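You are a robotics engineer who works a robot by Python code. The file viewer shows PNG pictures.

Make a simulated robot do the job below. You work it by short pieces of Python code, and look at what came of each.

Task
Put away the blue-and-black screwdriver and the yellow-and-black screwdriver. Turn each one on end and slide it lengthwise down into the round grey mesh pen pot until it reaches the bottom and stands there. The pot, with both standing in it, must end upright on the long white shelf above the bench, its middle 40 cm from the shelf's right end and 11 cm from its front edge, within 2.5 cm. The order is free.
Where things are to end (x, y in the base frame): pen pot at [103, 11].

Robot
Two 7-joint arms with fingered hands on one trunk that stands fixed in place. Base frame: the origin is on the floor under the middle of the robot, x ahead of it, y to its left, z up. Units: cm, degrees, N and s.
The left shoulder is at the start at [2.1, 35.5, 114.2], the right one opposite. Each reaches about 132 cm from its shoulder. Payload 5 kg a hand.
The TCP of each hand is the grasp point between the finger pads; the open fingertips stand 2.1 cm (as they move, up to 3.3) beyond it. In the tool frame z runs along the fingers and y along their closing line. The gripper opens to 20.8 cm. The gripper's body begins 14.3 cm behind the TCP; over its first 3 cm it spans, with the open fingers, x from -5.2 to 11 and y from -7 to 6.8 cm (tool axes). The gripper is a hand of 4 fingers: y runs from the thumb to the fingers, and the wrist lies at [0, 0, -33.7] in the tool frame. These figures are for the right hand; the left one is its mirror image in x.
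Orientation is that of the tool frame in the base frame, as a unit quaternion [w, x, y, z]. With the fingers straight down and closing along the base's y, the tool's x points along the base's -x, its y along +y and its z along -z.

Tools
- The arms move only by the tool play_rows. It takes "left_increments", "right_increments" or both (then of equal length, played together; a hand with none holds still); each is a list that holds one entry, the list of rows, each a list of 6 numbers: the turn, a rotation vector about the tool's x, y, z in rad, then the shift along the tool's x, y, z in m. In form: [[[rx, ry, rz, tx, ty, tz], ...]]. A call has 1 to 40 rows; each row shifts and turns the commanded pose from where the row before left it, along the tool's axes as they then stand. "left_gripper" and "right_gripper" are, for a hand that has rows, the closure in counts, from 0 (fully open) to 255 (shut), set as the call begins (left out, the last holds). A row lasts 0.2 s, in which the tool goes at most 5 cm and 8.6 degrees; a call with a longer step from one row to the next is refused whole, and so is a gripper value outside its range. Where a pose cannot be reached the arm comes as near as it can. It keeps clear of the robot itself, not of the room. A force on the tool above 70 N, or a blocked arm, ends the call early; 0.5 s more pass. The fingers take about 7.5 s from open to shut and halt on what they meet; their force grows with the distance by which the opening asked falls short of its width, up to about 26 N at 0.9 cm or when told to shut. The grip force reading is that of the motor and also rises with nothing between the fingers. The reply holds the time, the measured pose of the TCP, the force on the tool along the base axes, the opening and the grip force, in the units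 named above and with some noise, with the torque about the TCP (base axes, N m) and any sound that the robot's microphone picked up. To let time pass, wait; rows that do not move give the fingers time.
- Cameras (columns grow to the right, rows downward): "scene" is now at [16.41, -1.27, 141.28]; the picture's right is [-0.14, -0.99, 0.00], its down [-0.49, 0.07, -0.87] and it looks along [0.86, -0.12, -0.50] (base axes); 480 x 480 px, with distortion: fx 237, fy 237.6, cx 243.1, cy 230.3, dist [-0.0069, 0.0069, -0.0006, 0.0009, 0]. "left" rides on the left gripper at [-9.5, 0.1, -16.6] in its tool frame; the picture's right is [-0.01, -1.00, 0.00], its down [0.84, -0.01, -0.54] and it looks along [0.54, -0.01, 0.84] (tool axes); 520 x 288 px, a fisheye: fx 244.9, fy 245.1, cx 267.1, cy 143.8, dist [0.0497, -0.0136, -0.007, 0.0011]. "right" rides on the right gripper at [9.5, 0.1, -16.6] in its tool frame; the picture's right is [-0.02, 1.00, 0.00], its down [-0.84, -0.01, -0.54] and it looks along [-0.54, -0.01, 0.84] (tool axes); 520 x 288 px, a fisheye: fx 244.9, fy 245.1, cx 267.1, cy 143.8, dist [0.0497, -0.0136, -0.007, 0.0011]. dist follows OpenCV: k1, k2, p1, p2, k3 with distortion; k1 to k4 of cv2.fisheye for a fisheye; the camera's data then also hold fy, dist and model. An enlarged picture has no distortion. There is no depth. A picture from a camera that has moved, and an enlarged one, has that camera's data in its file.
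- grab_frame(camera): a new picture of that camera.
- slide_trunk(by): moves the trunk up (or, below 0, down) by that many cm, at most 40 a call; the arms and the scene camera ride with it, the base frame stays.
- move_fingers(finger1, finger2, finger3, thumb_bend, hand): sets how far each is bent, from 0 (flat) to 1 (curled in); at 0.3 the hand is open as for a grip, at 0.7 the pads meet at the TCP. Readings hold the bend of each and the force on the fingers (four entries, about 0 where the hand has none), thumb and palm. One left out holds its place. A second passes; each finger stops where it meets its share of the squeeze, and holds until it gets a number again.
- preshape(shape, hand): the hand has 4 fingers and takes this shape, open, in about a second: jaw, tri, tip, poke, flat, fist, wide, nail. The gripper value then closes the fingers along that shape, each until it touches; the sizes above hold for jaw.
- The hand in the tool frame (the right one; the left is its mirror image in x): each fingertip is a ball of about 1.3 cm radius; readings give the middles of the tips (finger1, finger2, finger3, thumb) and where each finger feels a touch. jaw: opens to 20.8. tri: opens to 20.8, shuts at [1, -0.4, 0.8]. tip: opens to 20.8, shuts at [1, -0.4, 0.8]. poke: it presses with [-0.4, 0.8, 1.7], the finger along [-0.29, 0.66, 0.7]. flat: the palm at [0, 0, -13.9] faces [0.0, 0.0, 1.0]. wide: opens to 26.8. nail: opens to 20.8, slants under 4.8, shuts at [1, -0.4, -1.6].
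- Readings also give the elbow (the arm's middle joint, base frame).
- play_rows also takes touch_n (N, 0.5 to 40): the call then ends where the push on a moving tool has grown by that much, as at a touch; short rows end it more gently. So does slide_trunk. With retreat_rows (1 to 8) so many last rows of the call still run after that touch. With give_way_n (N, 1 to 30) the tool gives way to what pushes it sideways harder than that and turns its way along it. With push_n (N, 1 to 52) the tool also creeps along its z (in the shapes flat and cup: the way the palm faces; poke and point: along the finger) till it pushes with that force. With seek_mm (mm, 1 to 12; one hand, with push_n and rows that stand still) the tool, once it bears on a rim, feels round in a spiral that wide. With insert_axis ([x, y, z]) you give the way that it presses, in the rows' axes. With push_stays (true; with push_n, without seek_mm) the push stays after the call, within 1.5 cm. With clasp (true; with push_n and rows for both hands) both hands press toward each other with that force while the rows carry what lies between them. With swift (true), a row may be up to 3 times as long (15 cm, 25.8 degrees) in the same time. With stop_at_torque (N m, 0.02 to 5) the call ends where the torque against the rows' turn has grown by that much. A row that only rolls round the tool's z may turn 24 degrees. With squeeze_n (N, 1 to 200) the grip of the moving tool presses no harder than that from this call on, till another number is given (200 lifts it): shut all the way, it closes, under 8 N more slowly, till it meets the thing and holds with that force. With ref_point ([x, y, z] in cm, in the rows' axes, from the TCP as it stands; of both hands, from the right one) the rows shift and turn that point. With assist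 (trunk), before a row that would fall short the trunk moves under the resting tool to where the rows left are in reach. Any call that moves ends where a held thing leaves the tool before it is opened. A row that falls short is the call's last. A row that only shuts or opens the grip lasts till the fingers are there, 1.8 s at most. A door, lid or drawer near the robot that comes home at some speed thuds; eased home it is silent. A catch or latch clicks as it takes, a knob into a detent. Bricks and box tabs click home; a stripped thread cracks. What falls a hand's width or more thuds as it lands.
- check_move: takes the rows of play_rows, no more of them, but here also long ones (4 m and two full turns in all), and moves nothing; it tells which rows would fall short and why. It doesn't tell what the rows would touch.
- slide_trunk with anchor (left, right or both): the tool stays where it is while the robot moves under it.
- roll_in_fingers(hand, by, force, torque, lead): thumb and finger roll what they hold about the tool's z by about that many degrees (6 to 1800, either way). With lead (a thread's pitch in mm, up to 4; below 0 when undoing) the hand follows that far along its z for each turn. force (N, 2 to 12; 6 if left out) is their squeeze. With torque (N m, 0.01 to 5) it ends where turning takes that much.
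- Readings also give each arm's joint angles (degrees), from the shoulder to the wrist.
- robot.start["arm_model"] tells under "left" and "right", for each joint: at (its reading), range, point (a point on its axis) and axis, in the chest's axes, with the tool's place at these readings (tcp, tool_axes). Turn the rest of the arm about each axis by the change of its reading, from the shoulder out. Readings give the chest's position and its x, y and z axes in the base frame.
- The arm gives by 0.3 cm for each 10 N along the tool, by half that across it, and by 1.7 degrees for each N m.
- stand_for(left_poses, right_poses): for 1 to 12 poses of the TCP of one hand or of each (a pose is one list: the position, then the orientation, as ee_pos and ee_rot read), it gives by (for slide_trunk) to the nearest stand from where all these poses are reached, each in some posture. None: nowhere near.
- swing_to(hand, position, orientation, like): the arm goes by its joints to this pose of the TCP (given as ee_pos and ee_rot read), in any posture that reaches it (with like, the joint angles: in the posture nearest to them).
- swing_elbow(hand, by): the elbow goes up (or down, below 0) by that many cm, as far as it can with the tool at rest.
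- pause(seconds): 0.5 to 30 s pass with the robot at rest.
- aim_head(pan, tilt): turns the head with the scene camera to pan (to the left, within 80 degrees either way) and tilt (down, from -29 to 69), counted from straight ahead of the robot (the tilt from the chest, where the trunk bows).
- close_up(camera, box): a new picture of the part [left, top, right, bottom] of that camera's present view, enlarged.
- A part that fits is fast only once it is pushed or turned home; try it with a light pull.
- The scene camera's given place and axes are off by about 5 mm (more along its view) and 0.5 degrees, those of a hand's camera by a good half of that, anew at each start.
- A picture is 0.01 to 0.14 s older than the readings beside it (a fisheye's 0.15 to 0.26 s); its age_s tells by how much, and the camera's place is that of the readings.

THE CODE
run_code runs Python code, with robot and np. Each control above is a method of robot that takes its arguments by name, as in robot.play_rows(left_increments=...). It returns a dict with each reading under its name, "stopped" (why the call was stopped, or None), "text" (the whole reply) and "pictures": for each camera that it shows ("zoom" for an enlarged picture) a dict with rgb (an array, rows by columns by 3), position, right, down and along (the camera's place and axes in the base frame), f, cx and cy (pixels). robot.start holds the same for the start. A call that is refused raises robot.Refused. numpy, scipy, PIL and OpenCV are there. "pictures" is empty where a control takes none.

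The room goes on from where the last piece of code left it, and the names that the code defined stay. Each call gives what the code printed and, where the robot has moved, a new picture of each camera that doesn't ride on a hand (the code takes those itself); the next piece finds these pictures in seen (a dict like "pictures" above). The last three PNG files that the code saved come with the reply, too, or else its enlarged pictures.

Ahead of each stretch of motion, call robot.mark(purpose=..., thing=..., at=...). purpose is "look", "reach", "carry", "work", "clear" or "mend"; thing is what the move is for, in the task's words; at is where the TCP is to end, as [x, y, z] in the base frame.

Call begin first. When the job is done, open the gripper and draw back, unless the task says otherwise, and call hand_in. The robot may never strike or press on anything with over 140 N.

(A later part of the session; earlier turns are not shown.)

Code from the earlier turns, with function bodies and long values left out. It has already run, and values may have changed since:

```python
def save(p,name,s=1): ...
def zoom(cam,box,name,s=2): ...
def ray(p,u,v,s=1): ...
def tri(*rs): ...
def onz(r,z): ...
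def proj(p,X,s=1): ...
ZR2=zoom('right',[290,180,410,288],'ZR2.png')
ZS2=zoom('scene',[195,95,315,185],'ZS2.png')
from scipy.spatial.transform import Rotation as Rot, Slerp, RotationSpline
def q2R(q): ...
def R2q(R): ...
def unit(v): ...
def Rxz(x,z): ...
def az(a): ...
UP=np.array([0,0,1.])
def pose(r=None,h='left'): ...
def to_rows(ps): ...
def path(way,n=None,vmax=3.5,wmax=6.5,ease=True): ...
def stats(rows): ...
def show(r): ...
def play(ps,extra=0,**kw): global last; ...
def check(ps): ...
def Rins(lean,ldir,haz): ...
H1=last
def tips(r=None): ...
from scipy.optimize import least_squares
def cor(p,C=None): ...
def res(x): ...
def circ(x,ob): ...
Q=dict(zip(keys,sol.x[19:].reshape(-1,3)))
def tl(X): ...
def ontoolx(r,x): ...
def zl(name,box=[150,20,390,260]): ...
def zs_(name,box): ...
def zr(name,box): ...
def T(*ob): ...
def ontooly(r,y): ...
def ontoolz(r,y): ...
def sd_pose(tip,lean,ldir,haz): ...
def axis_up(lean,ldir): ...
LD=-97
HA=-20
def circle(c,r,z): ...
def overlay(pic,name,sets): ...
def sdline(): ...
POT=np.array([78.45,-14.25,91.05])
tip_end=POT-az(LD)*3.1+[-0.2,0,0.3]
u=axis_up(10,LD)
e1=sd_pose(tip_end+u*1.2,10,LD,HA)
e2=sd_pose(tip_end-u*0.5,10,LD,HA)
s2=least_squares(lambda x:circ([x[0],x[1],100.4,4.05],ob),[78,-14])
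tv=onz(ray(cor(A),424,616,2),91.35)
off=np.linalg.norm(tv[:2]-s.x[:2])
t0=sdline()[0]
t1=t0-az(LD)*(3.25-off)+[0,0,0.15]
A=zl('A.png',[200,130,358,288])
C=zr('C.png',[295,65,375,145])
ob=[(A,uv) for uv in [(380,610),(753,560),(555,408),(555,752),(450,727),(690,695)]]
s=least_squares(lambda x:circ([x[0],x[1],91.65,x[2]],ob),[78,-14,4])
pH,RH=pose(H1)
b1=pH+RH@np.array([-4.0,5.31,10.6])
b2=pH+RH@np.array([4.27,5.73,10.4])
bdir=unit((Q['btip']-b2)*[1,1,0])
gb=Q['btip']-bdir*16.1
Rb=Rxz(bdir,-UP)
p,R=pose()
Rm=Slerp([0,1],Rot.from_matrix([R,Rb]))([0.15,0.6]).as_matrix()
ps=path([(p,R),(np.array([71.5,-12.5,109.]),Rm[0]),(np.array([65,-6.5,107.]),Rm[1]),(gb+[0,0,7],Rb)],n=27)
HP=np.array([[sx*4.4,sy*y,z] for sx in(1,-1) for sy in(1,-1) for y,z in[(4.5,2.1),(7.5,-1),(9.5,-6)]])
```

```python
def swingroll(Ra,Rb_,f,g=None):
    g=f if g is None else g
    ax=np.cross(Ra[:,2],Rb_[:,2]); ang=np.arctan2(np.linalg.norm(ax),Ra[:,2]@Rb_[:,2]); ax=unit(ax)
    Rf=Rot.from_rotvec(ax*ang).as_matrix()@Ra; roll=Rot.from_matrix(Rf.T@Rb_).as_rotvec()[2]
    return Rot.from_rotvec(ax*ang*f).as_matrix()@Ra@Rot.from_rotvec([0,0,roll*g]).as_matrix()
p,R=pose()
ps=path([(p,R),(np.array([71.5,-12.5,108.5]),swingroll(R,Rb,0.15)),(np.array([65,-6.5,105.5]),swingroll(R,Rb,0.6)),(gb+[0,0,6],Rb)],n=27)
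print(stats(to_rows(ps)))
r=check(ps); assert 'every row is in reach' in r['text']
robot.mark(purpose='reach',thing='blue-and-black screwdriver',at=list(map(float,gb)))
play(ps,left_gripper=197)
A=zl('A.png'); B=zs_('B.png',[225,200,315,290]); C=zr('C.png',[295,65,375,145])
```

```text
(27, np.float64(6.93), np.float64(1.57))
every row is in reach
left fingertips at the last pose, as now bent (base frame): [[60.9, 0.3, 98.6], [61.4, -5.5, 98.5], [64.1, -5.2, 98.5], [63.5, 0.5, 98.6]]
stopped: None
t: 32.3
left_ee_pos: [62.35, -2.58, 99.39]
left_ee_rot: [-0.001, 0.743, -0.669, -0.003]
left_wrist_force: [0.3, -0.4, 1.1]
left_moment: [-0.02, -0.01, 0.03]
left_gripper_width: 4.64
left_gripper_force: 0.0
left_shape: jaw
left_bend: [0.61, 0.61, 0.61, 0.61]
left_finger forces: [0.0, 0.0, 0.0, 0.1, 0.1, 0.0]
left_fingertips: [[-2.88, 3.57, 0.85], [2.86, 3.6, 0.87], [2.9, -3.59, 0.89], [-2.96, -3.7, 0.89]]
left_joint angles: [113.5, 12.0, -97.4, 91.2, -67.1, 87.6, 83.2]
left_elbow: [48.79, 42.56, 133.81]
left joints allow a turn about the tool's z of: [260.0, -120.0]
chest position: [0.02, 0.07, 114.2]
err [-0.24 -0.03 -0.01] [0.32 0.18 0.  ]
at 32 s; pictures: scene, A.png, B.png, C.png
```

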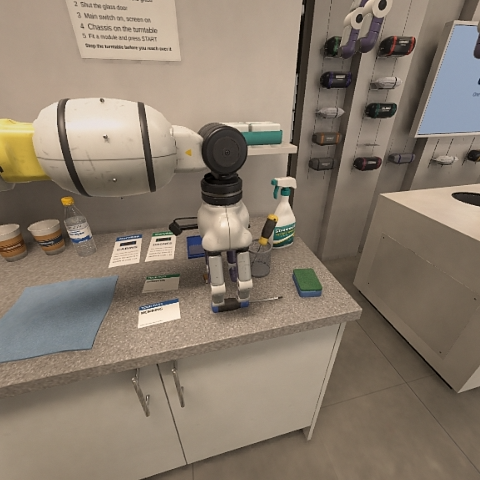

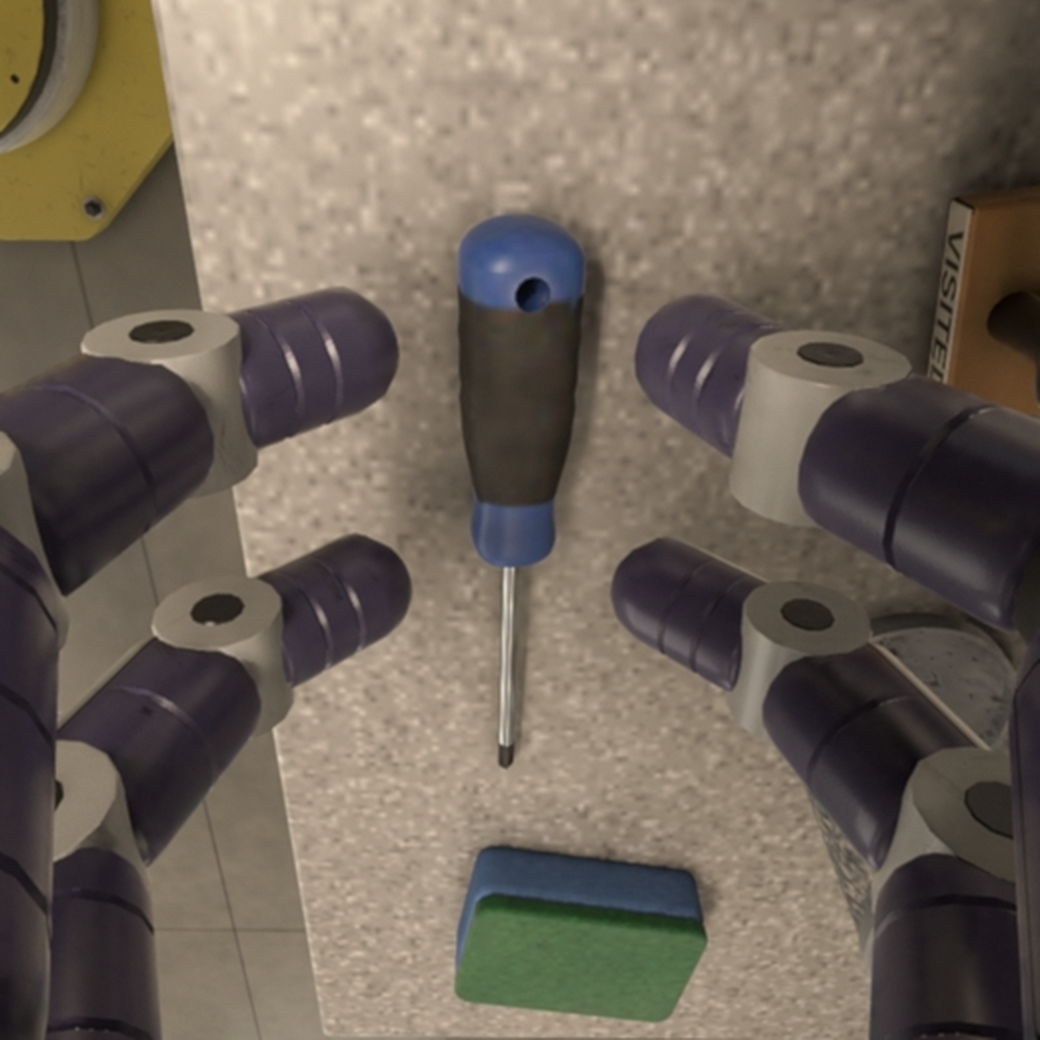

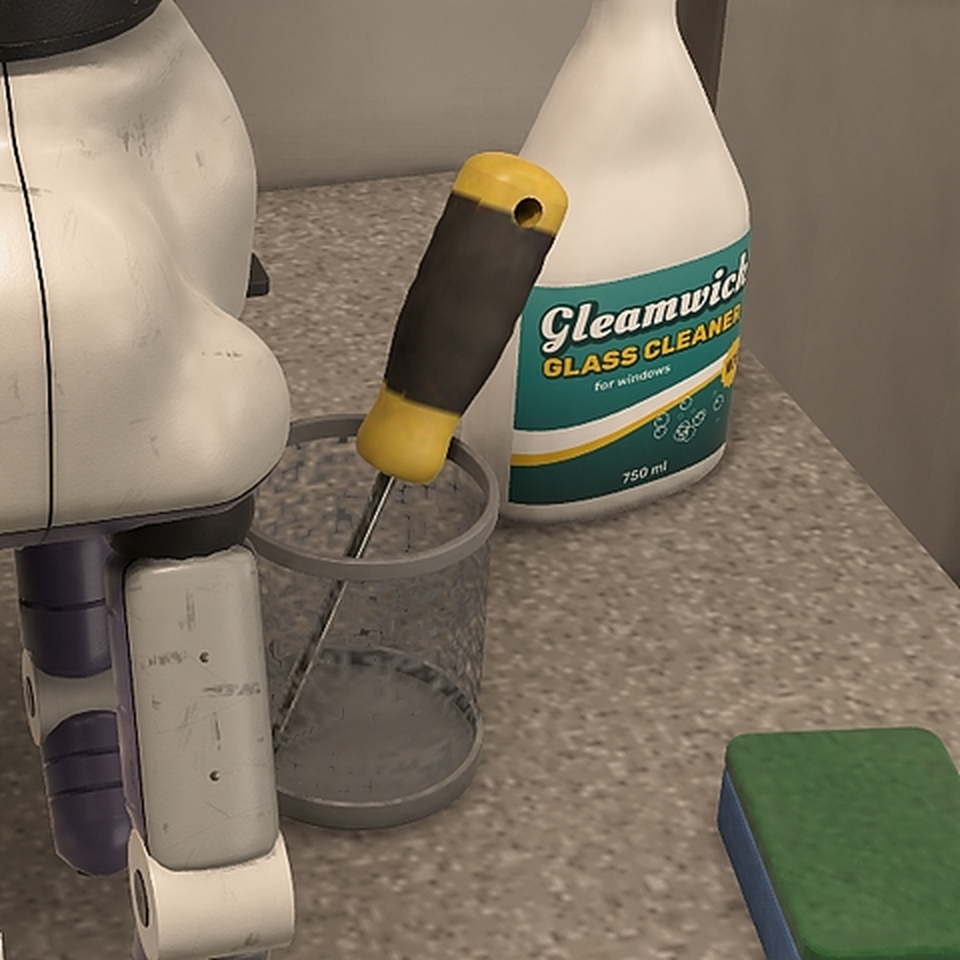

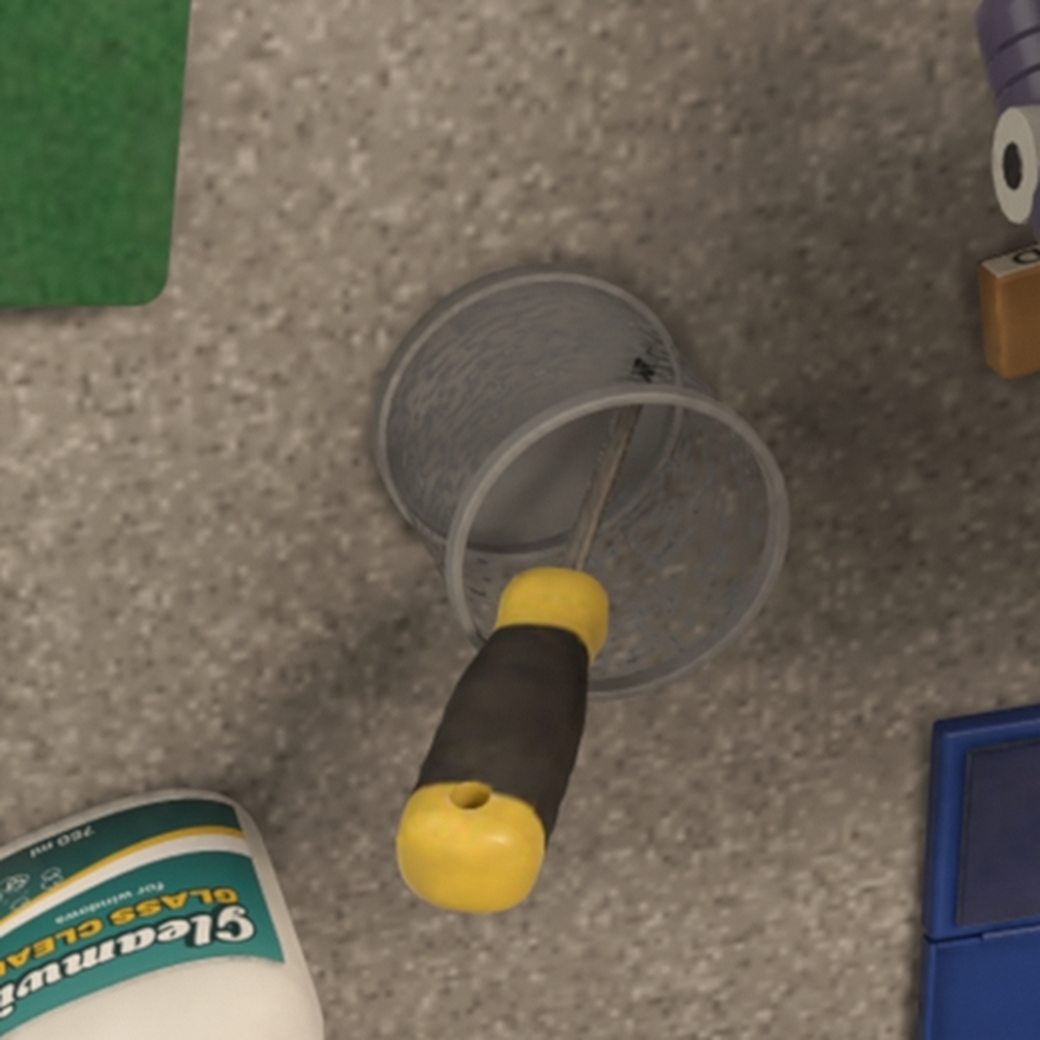

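```python
ob=[(C,uv) for uv in [(446,570),(789,520),(640,390),(600,699),(500,447),(745,415),(720,655)]]+[(B,uv) for uv in [(370,563),(500,495),(340,414),(270,535),(460,547)]]
s=least_squares(circ,[78,-14,100,4.05],args=(ob,)); print('rim',s.x,s.fun); PR=s.x
def line3(l1,l2):
    Ns=[];ds=[]
    for p,a,b in (l1,l2):
        o,d1=ray(cor(p),*a,2); _,d2=ray(cor(p),*b,2); n=unit(np.cross(d1,d2)); Ns.append(n); ds.append(n@o)
    d=unit(np.cross(*Ns)); d*=np.sign(d[2]); X=np.linalg.solve(np.array(Ns+[UP]),ds+[91.35]); return X,d
YT,YD=line3((B,(281,730),(517,172)),(C,(642,362),(470,850)))
print(YT,YD,np.degrees(np.arccos(YD[2])),np.degrees(np.arctan2(YD[1],YD[0])),YT[:2]-PR[:2])
print(T((B,(527,212)),(C,(470,796))))
c=cor(A)
for v,u0,u1,h in [(265,458,585,1.55),(400,460,577,1.45),(535,472,555,1.2)]:
    a,b=tl(onz(ray(c,u0,v,2),91+h)),tl(onz(ray(c,u1,v,2),91+h)); print(a,b,'mid',round((a+b)[1]/2,2),'w',round(a[1]-b[1],2))
print(tl(onz(ray(c,505,768,2),91.4)),tl(onz(ray(c,533,294,2),94.05)))
```

```text
rim [ 77.82 -13.99 100.63   4.1 ] [ 0.04  0.05 -0.05  0.04  0.09  0.11  0.16 -0.02 -0.09 -0.18 -0.22  0.07]
[ 75.79 -10.64  91.35] [ 0.32 -0.43  0.85] 32.272929388189475 -53.213820701451105 [-2.03  3.34]
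(array([ 80.36, -19.08, 107.95]), [0.01, 0.01])
[-2.77  1.35  6.86] [-2.82 -1.9   6.85] mid -0.28 w 3.25
[1.   1.35 6.94] [ 0.96 -1.92  6.93] mid -0.29 w 3.27
[5.61 1.04 7.16] [ 5.57 -1.52  7.15] mid -0.24 w 2.56
[16.6  -0.14  7.89] [-2.52 -0.53  5.35]
at 32 s; pictures: none, as the robot has not moved
```

```python
p,R=pose()
pg=p+R@np.array([0.4,-0.28,6]); pg[2]=93.33
robot.mark(purpose='reach',thing='blue-and-black screwdriver',at=list(map(float,pg)))
ps=path([(p,R),(pg+[0,0,0.8],Rb)],n=10,ease=False)+path([(pg+[0,0,0.8],Rb),(pg,Rb)],n=4,ease=False)[1:]
play(ps,left_gripper=205,touch_n=3)
if pose()[0][2]<93.7:
    last=robot.play_rows(left_increments=[[[0.]*6]*5],left_gripper=255,squeeze_n=10); show(last)
A=zl('A.png'); B=zs_('B.png',[200,260,290,330])
```

```text
stopped: None
t: 35.6
left_ee_pos: [62.86, -2.84, 93.31]
left_ee_rot: [0.002, 0.743, -0.669, 0.0]
left_wrist_force: [-0.4, -0.6, 0.1]
left_moment: [0.0, 0.04, 0.0]
left_gripper_width: 4.03
left_gripper_force: 0.1
left_shape: jaw
left_bend: [0.62, 0.62, 0.62, 0.62]
left_finger forces: [0.9, 0.0, 0.1, 0.0, 0.1, 0.0]
left_fingertips: [[-2.9, 3.25, 0.76], [2.89, 3.32, 0.92], [2.93, -3.25, 0.81], [-2.94, -3.35, 0.8]]
left_touch: [[-3.31, 3.09, 2.4], -, -, -]
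left_joint angles: [110.6, 11.8, -100.3, 92.8, -70.1, 83.3, 83.9]
left_elbow: [49.75, 42.5, 130.85]
left joints allow a turn about the tool's z of: [260.0, -120.0]
chest position: [0.03, 0.06, 114.11]
err [ 0.21  0.08 -0.02] [-0.17  0.15  0.  ]
stopped: None
t: 37.5
left_ee_pos: [62.87, -2.83, 93.26]
left_ee_rot: [0.002, 0.743, -0.669, 0.0]
left_wrist_force: [-1.6, 0.3, 0.2]
left_mean force: [-0.33, -0.11, 0.8]
left_moment: [0.04, 0.0, 0.0]
left_gripper_width: 2.34
left_gripper_force: 9.9
left_shape: jaw
left_bend: [0.66, 0.66, 0.66, 0.65]
left_finger forces: [7.8, 8.7, 8.6, 0.0, 8.0, 0.0]
left_fingertips: [[-2.91, 2.32, 0.82], [2.9, 2.4, 0.85], [2.82, -2.38, 0.76], [-2.88, -2.33, 0.77]]
left_touch: [[-2.77, 1.46, 0.84], [2.77, 1.38, 0.99], [2.86, -1.29, 0.69], [-2.95, -1.32, 0.58]]
left_joint angles: [110.6, 11.8, -100.3, 92.8, -70.1, 83.3, 83.9]
left_elbow: [49.75, 42.5, 130.85]
left joints allow a turn about the tool's z of: [260.0, -120.0]
chest position: [0.03, 0.06, 114.11]
at 38 s; pictures: scene, A.png, B.png
```

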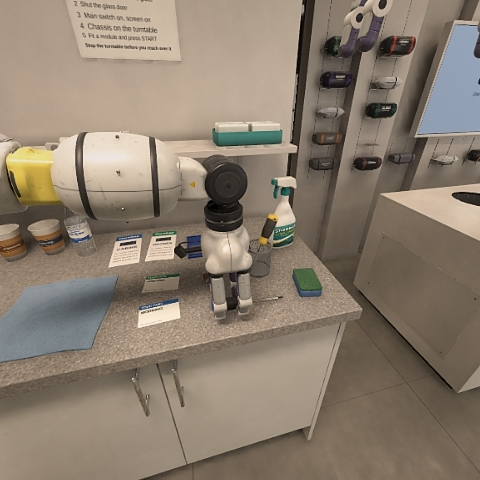

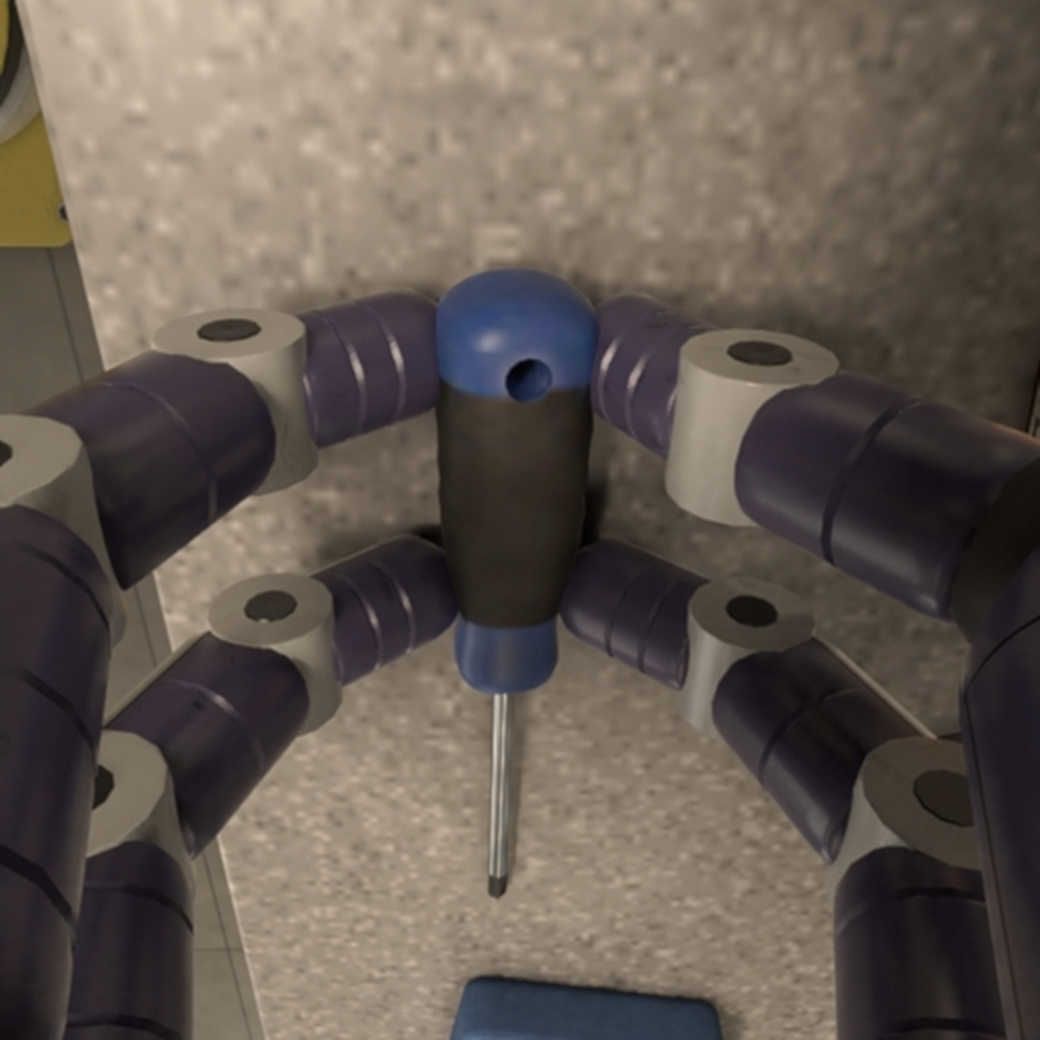

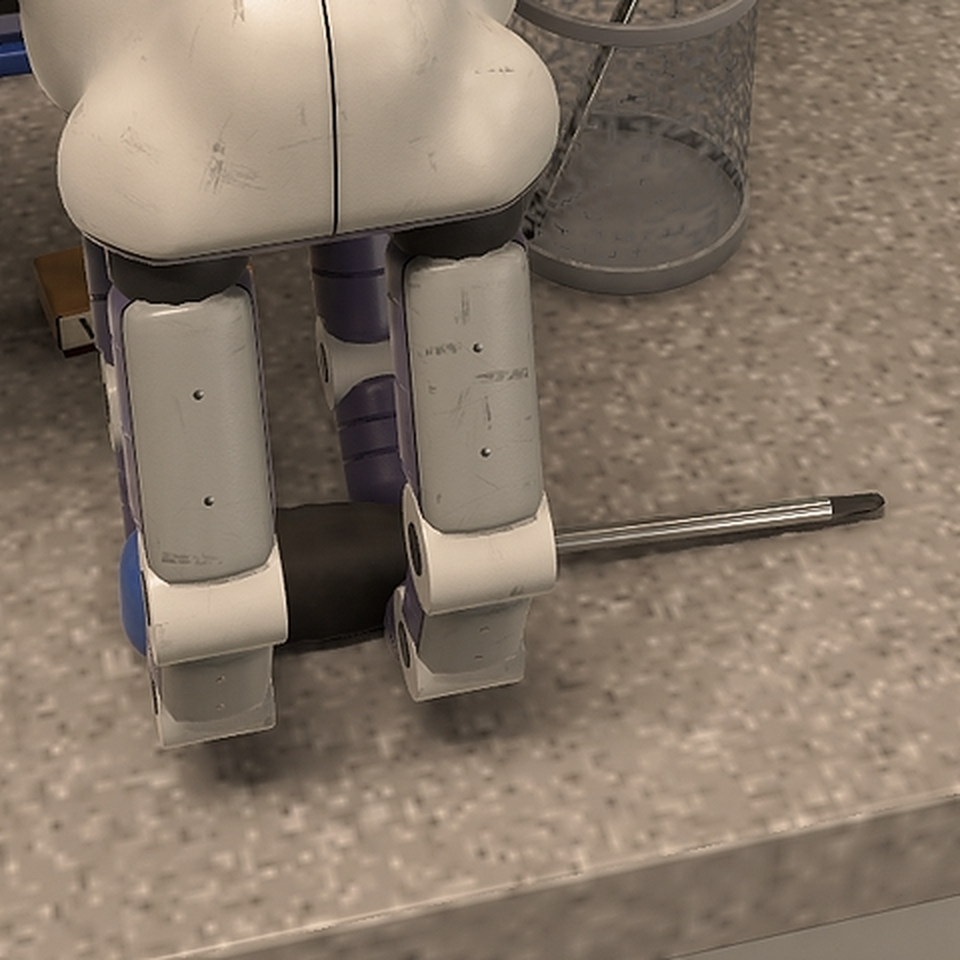

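```python
X,e=T((A,(497,897)),(B,(885,502))); print(X,e,tl(X)); print(ontoolz(ray(cor(A),517,380,2),0.8),ontoolz(ray(cor(A),529,380,2),-0.8))
tipT=tl(X); axT=unit(tipT-np.array([-2.9,-0.1,0.8]))
POT=np.array([77.9,-13.95,91.05]); YT=np.array([75.85,-10.75,91.35])
SS=np.arange(0,19.6,0.25); RAD=np.interp(SS,[0,10.9,11,13,15,20],[.3,.3,1.35,1.35,1.65,1.65])
def seg(a,b,r,n=8): return [np.r_[np.array(a)+(np.array(b)-np.array(a))*f,r] for f in np.linspace(0,1,n)]
def handballs(w):
    y=w/2+1.25; out=[]
    for sx in(1,-1):
        for sy in(1,-1):
            k1=y+2.4-0.25*(y-3.3); k2=7.7+0.42*(y-3.3)
            out+=seg([sx*2.9,sy*y,.8],[sx*2.9,sy*k1,-1.8],1.35)+seg([sx*2.9,sy*k1,-1.8],[sx*2.9,sy*k2,-6.5],1.7)+seg([sx*2.9,sy*k2,-6.5],[sx*2.9,sy*4.5,-13.5],1.9)+seg([sx*3,sy*4.5,-15.5],[sx*3,sy*4,-21],2.7)
    return np.array(out)
def clear(ps_,w=2.3):
    p,R=ps_; S=p+(tipT-np.outer(SS,axT))@R.T; Y=YT+np.outer(SS,YD)
    Hb=handballs(w); Hw=p+Hb[:,:3]@R.T; Rm_=circle(POT,3.93,100.3)
    d=lambda a,ra,b,rb:round(float((np.linalg.norm(a[:,None]-b[None],axis=2)-np.reshape(ra,(-1,1))-rb).min()),2)
    return dict(shafts=d(S[:40],.3,Y,RAD),handles=d(S[40:],RAD[40:],Y,RAD),hand_y=d(Hw,Hb[:,3],Y,RAD),sd_rim=d(S,RAD,Rm_,.12),hand_rim=d(Hw,Hb[:,3],Rm_,.12),stamp=d(Hw,Hb[:,3],np.array([[75.2,.8,97.2]]),1.4))
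print('yellow to rim',(np.linalg.norm((YT+np.outer(SS,YD))[:,None]-circle(POT,3.93,100.3)[None],axis=2)-RAD[:,None]-.12).min())
for tt,LD,HA in [(-110,83,-10),(-125,68,-10),(-135,58,-10)]:
    te=POT+az(tt)*3.35+[0,0,.3]; print(tt,LD,HA)
    for lean in (12,20,28,31): print('  ',lean,clear(sd_pose(te,lean,LD,HA)))
    print('   open',clear(sd_pose(te,30,LD,HA),6))
```

```text
[ 64.23 -18.65  91.51] [0.15, 0.15] [15.87  0.29  1.8 ]
[-2.05 -0.06  0.8 ] [-2.72 -0.24 -0.8 ]
yellow to rim 0.2705252429644768
-110 83 -10
   12 {'shafts': 0.74, 'handles': 0.11, 'hand_y': 1.32, 'sd_rim': 1.78, 'hand_rim': 1.4, 'stamp': 6.5}
   20 {'shafts': 0.82, 'handles': 0.48, 'hand_y': 1.5, 'sd_rim': 1.86, 'hand_rim': 0.76, 'stamp': 4.59}
   28 {'shafts': 0.36, 'handles': 1.33, 'hand_y': 2.03, 'sd_rim': 0.56, 'hand_rim': 0.3, 'stamp': 2.93}
   31 {'shafts': 0.21, 'handles': 1.72, 'hand_y': 2.27, 'sd_rim': -0.0, 'hand_rim': 0.4, 'stamp': 2.43}
   open {'shafts': 0.26, 'handles': 1.59, 'hand_y': 1.94, 'sd_rim': 0.19, 'hand_rim': 1.52, 'stamp': 1.88}
-125 68 -10
   12 {'shafts': 1.06, 'handles': 0.35, 'hand_y': 1.43, 'sd_rim': 1.78, 'hand_rim': 1.62, 'stamp': 6.56}
   20 {'shafts': 0.88, 'handles': 0.47, 'hand_y': 1.26, 'sd_rim': 1.86, 'hand_rim': 0.89, 'stamp': 4.52}
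   28 {'shafts': 0.29, 'handles': 1.16, 'hand_y': 1.61, 'sd_rim': 0.56, 'hand_rim': 0.36, 'stamp': 2.49}
   31 {'shafts': 0.1, 'handles': 1.51, 'hand_y': 1.83, 'sd_rim': -0.0, 'hand_rim': 0.44, 'stamp': 1.76}
   open {'shafts': 0.16, 'handles': 1.39, 'hand_y': 1.28, 'sd_rim': 0.19, 'hand_rim': 1.6, 'stamp': 1.32}
-135 58 -10
   12 {'shafts': 1.25, 'handles': 0.49, 'hand_y': 1.47, 'sd_rim': 1.78, 'hand_rim': 1.73, 'stamp': 6.63}
   20 {'shafts': 0.9, 'handles': 0.44, 'hand_y': 1.06, 'sd_rim': 1.86, 'hand_rim': 0.99, 'stamp': 4.59}
   28 {'shafts': 0.24, 'handles': 1.01, 'hand_y': 1.28, 'sd_rim': 0.57, 'hand_rim': 0.41, 'stamp': 2.46}
   31 {'shafts': 0.02, 'handles': 1.33, 'hand_y': 1.47, 'sd_rim': -0.01, 'hand_rim': 0.48, 'stamp': 1.65}
   open {'shafts': 0.09, 'handles': 1.22, 'hand_y': 0.77, 'sd_rim': 0.18, 'hand_rim': 1.63, 'stamp': 1.22}
at 38 s; pictures: none, as the robot has not moved
```

```python
tipT=ontoolz(ray(cor(A),497,897,2),1.85); print(tipT); axT=unit(tipT-np.array([-2.9,-0.07,0.8]))
LD,HA=72,-10
te=POT+az(-120)*3.3+[0,0,.3]; t_in=POT+az(-170)*1.3+[0,0,11.5]
pre=sd_pose(t_in,8,LD,HA)
p,R=pose()
ps=path([(p,R),(p+[0,0,5],R),(np.array([65,-5,111.]),swingroll(R,pre[1],0.4)),(np.array([70.5,-9.5,118.8]),swingroll(R,pre[1],0.8)),pre],n=30)
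print(stats(to_rows(ps)),pre[0])
for a,b in ps[::3]: print(a,a+b@tipT,clear((a,b)))
def ins(f): return sd_pose(t_in+(te-t_in)*f,8+20*f**1.5,LD,HA)
for f in np.linspace(0,1,8): print(round(f,2),clear(ins(f)))
check(ps+[ins(.3),ins(.6),ins(1),sd_pose(te,31,LD,HA)]);
```

```text
[16.17  0.21  1.85]
(30, np.float64(7.21), np.float64(1.76)) [ 76.38 -11.83 118.66]
[62.87 -2.83 93.26] [ 64.35 -18.94  91.45] {'shafts': 11.6, 'handles': 11.16, 'hand_y': 8.18, 'sd_rim': 12.81, 'hand_rim': 5.76, 'stamp': 2.6}
[62.87 -2.83 96.64] [ 64.38 -18.94  94.83] {'shafts': 12.17, 'handles': 11.76, 'hand_y': 9.77, 'sd_rim': 10.88, 'hand_rim': 6.23, 'stamp': 4.28}
[ 63.    -2.96 101.76] [ 63.65 -19.13  99.99] {'shafts': 14.18, 'handles': 13.94, 'hand_y': 12.21, 'sd_rim': 10.08, 'hand_rim': 7.81, 'stamp': 6.84}
[ 63.61  -3.61 106.07] [ 61.31 -19.58 103.92] {'shafts': 15.95, 'handles': 15.43, 'hand_y': 13.55, 'sd_rim': 11.17, 'hand_rim': 10.13, 'stamp': 9.67}
[ 64.51  -4.53 109.46] [ 58.82 -19.3  105.66] {'shafts': 17.19, 'handles': 16.14, 'hand_y': 15.13, 'sd_rim': 12.34, 'hand_rim': 11.79, 'stamp': 12.59}
[ 65.56  -5.55 112.65] [ 57.91 -18.32 106.07] {'shafts': 17.69, 'handles': 16.54, 'hand_y': 15.75, 'sd_rim': 13.26, 'hand_rim': 13.68, 'stamp': 14.37}
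[ 67.06  -6.96 115.94] [ 59.33 -17.54 106.28] {'shafts': 16.95, 'handles': 15.91, 'hand_y': 15.86, 'sd_rim': 13.86, 'hand_rim': 14.57, 'stamp': 17.16}
[ 69.04  -8.55 118.31] [ 62.73 -16.83 105.79] {'shafts': 14.87, 'handles': 14.34, 'hand_y': 14.78, 'sd_rim': 12.17, 'hand_rim': 14.69, 'stamp': 17.65}
[ 71.6  -10.06 118.8 ] [ 67.85 -15.77 104.02] {'shafts': 10.35, 'handles': 11.39, 'hand_y': 12.24, 'sd_rim': 6.89, 'hand_rim': 13.92, 'stamp': 16.82}
[ 74.86 -11.31 118.73] [ 73.88 -14.64 102.83] {'shafts': 4.31, 'handles': 8.12, 'hand_y': 9.18, 'sd_rim': 2.12, 'hand_rim': 13.55, 'stamp': 16.23}
[ 76.38 -11.83 118.66] [ 76.62 -14.18 102.55] {'shafts': 1.92, 'handles': 6.84, 'hand_y': 7.91, 'sd_rim': 3.04, 'hand_rim': 13.46, 'stamp': 15.74}
0.0 {'shafts': 1.92, 'handles': 6.84, 'hand_y': 7.91, 'sd_rim': 3.04, 'hand_rim': 13.46, 'stamp': 15.74}
0.14 {'shafts': 1.31, 'handles': 5.84, 'hand_y': 6.69, 'sd_rim': 2.13, 'hand_rim': 11.75, 'stamp': 14.14}
0.29 {'shafts': 1.23, 'handles': 4.9, 'hand_y': 5.64, 'sd_rim': 1.94, 'hand_rim': 9.98, 'stamp': 12.36}
0.43 {'shafts': 1.16, 'handles': 4.0, 'hand_y': 4.79, 'sd_rim': 2.01, 'hand_rim': 8.18, 'stamp': 10.47}
0.57 {'shafts': 1.1, 'handles': 3.15, 'hand_y': 3.98, 'sd_rim': 2.21, 'hand_rim': 6.37, 'stamp': 8.49}
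0.71 {'shafts': 1.11, 'handles': 2.51, 'hand_y': 3.18, 'sd_rim': 2.56, 'hand_rim': 4.44, 'stamp': 6.45}
0.86 {'shafts': 0.74, 'handles': 1.66, 'hand_y': 2.47, 'sd_rim': 2.0, 'hand_rim': 2.49, 'stamp': 4.41}
1.0 {'shafts': 0.23, 'handles': 1.19, 'hand_y': 1.92, 'sd_rim': 0.55, 'hand_rim': 0.67, 'stamp': 2.55}
every row is in reach
left fingertips at the last pose, as now bent (base frame): [[79.5, -5.5, 106.6], [78.3, -8.3, 101.6], [77.6, -12.2, 104.1], [78.8, -9.4, 109.0]]
at 38 s; pictures: scene
```

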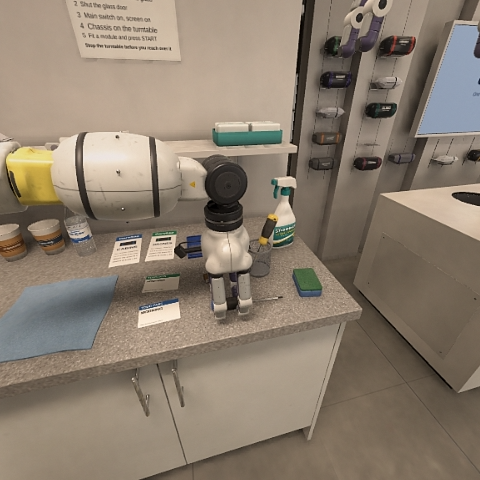

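```python
p,R=pose()
Rm=Slerp([0,1],Rot.from_matrix([R,pre[1]]))([0.4,0.8]).as_matrix()
ps=path([(p,R),(p+[0,0,5],R),(np.array([66,-5,111.]),Rm[0]),(np.array([72,-9.5,118.3]),Rm[1]),pre],n=32)
print(stats(to_rows(ps)),min(min(clear(q).values()) for q in ps))
r=check(ps); assert 'every row is in reach' in r['text']
robot.mark(purpose='carry',thing='blue-and-black screwdriver',at=list(map(float,pre[0])))
play(ps)
A0=zl('A0.png'); A=zl('A.png',[170,110,348,288]); C=zr('C.png',[295,65,385,155])
overlay(A,'A.png',[(circle(POT,4.05,100.4),(255,0,0)),(circle(POT,4.05,91.7),(0,255,0)),(sdline(),(0,255,255)),(YT+np.outer(SS[::6],YD),(255,0,255))])
```

```text
(32, np.float64(6.44), np.float64(1.64)) 1.92
every row is in reach
left fingertips at the last pose, as now bent (base frame): [[77.7, -9.4, 121.2], [77.1, -10.1, 115.5], [76.3, -14.7, 116.2], [76.9, -13.9, 121.9]]
stopped: None
t: 44.3
left_ee_pos: [76.29, -11.84, 118.74]
left_ee_rot: [0.672, 0.014, 0.731, -0.117]
left_wrist_force: [-0.4, 0.9, -0.9]
left_moment: [-0.04, -0.01, -0.06]
left_gripper_width: 2.33
left_gripper_force: 10.1
left_shape: jaw
left_bend: [0.66, 0.66, 0.66, 0.65]
left_finger forces: [8.1, 8.6, 8.5, 0.0, 8.0, 0.0]
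left_fingertips: [[-2.91, 2.32, 0.82], [2.9, 2.4, 0.85], [2.82, -2.38, 0.76], [-2.87, -2.24, 0.79]]
left_touch: [[-2.75, 1.37, 0.95], [2.82, 1.38, 0.98], [2.75, -1.3, 0.58], [-2.8, -1.31, 0.64]]
left_joint angles: [137.1, -1.1, -122.2, 115.8, -145.5, 76.7, 50.0]
left_elbow: [38.56, 31.48, 149.84]
left joints allow a turn about the tool's z of: [60.0, -150.0]
chest position: [-0.01, -0.06, 114.34]
err [-0.09 -0.01  0.08] [-0.04 -0.24 -0.39]
at 44 s; pictures: scene, A0.png, C.png, A.png
```

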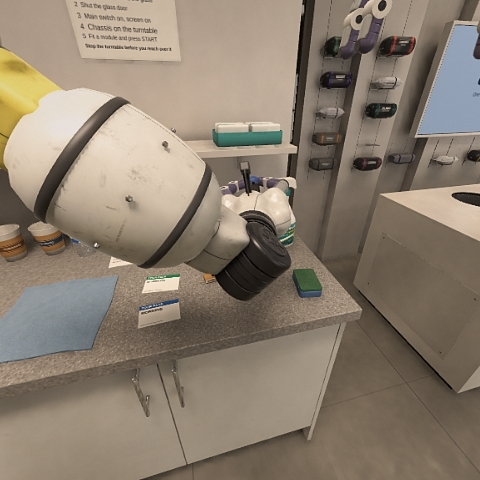

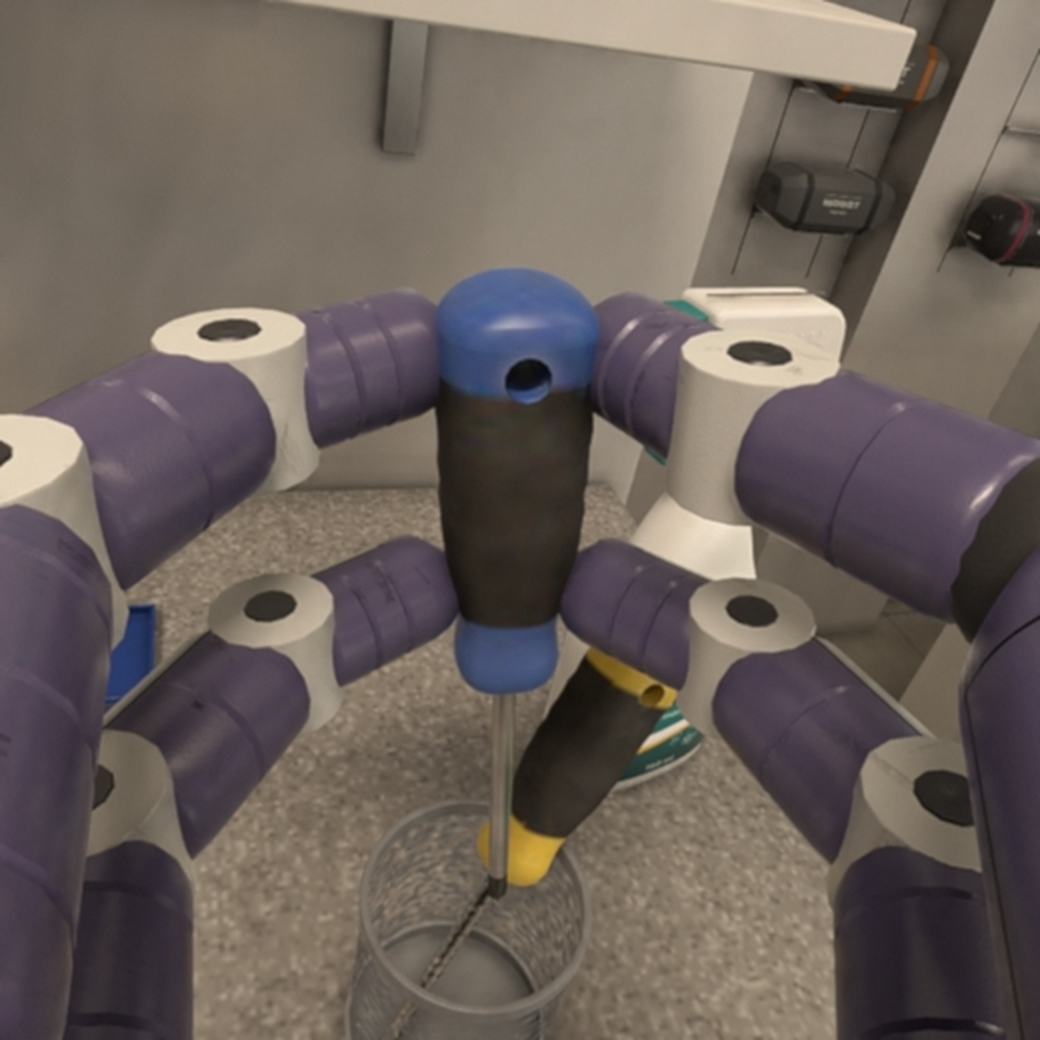

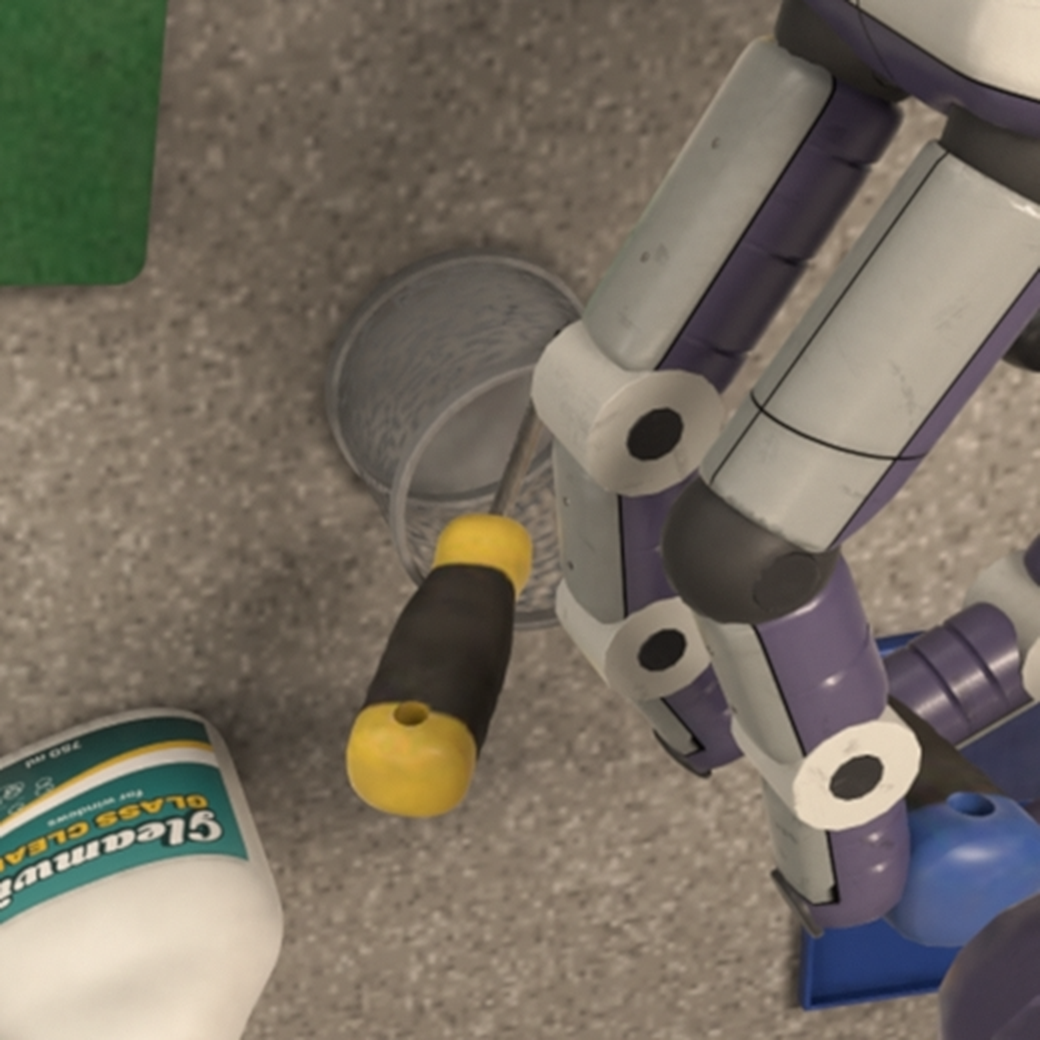

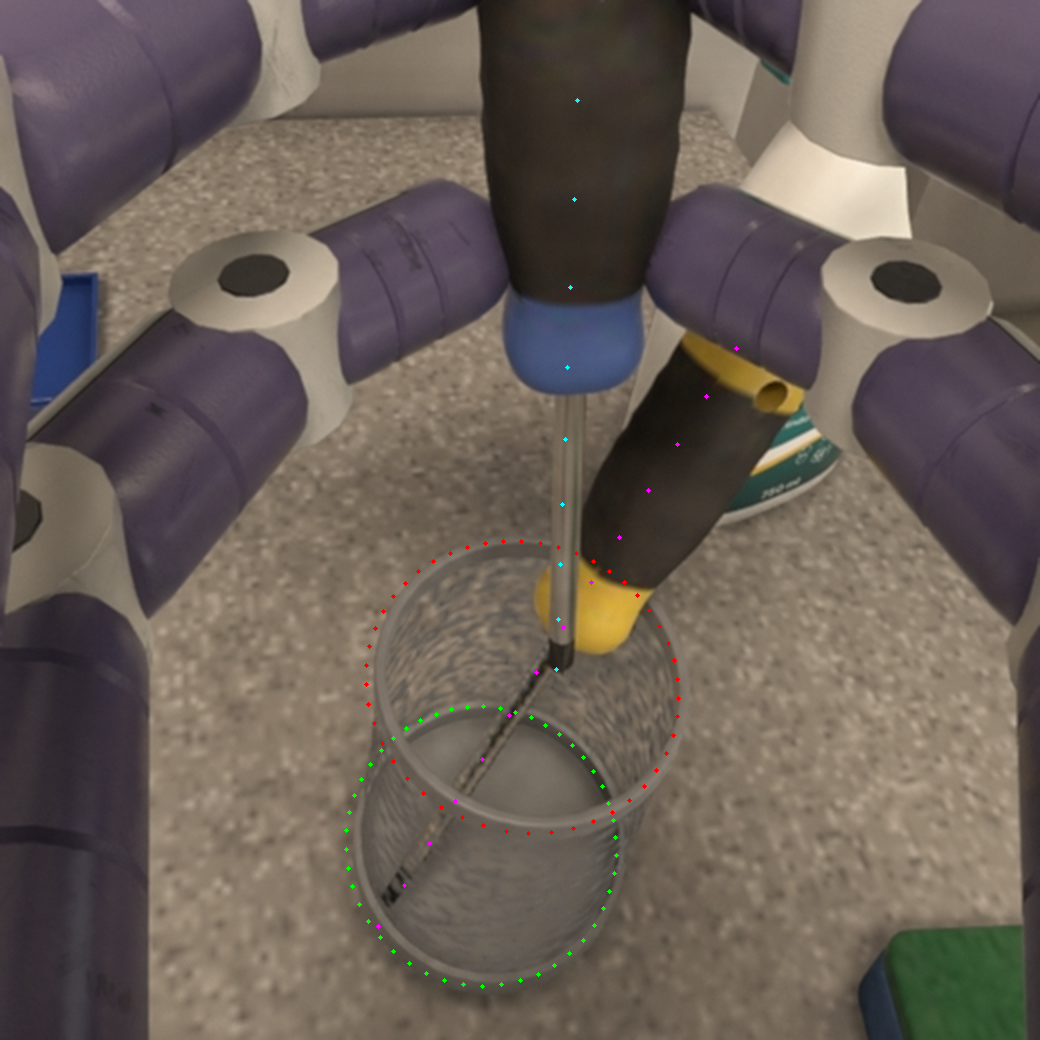

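```python
print(onz(ray(cor(A),386,906,2),91.35)-POT, T((A0,(916,30)),(ZR2,(84,346)),(ZS2,(817,529))))
SH_A0=A0
POT=np.array([77.95,-14.0,91.05]); te=POT+az(-120)*3.3+[0,0,.3]
fs=np.r_[np.linspace(0,0.88,21)[1:],0.91,0.94,0.96,0.975,0.985,0.995,1.0]
ps=[pose()]+[ins(f) for f in fs]
robot.mark(purpose='carry',thing='blue-and-black screwdriver',at=list(map(float,ps[-1][0])))
play(ps,touch_n=2)
print(sdline()[0]-POT)
A0=zl('A0.png'); A=zl('A.png',[160,120,328,288]); C=zr('C.png',[295,65,385,155])
overlay(A,'A.png',[(circle(POT,4.05,100.4),(255,0,0)),(circle(POT,4.05,91.7),(0,255,0)),(sdline(),(0,255,255)),(YT+np.outer(SS[::6],YD),(255,0,255))])
```

```text
[-1.55  2.95  0.3 ] (array([ 96.67, -30.05, 126.72]), [0.26, 0.12, 0.31])
stopped: None
t: 50.8
left_ee_pos: [77.5, -9.54, 105.75]
left_ee_rot: [0.626, -0.101, 0.736, -0.238]
left_wrist_force: [-0.8, -0.5, -1.2]
left_moment: [0.05, 0.01, 0.03]
left_gripper_width: 2.31
left_gripper_force: 9.8
left_shape: jaw
left_bend: [0.66, 0.66, 0.66, 0.66]
left_finger forces: [7.7, 9.7, 9.2, 0.1, 7.6, 0.1]
left_fingertips: [[-2.91, 2.32, 0.82], [2.9, 2.4, 0.85], [2.82, -2.38, 0.76], [-2.92, -2.25, 0.71]]
left_touch: [[-2.83, 1.47, 0.99], [2.82, 1.45, 0.88], [2.88, -1.3, 0.6], [-2.91, -1.32, 0.58]]
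left_joint angles: [123.0, 1.5, -125.4, 117.8, -158.7, 82.1, 70.5]
left_elbow: [45.87, 33.76, 140.27]
left joints allow a turn about the tool's z of: [50.0, -110.0]
chest position: [0.1, 0.09, 114.15]
err [-0.23 -0.16  0.01] [ 0.11 -0.2   0.21]
[-1.8  -2.99  0.29]
at 51 s; pictures: scene, A0.png, C.png, A.png
```

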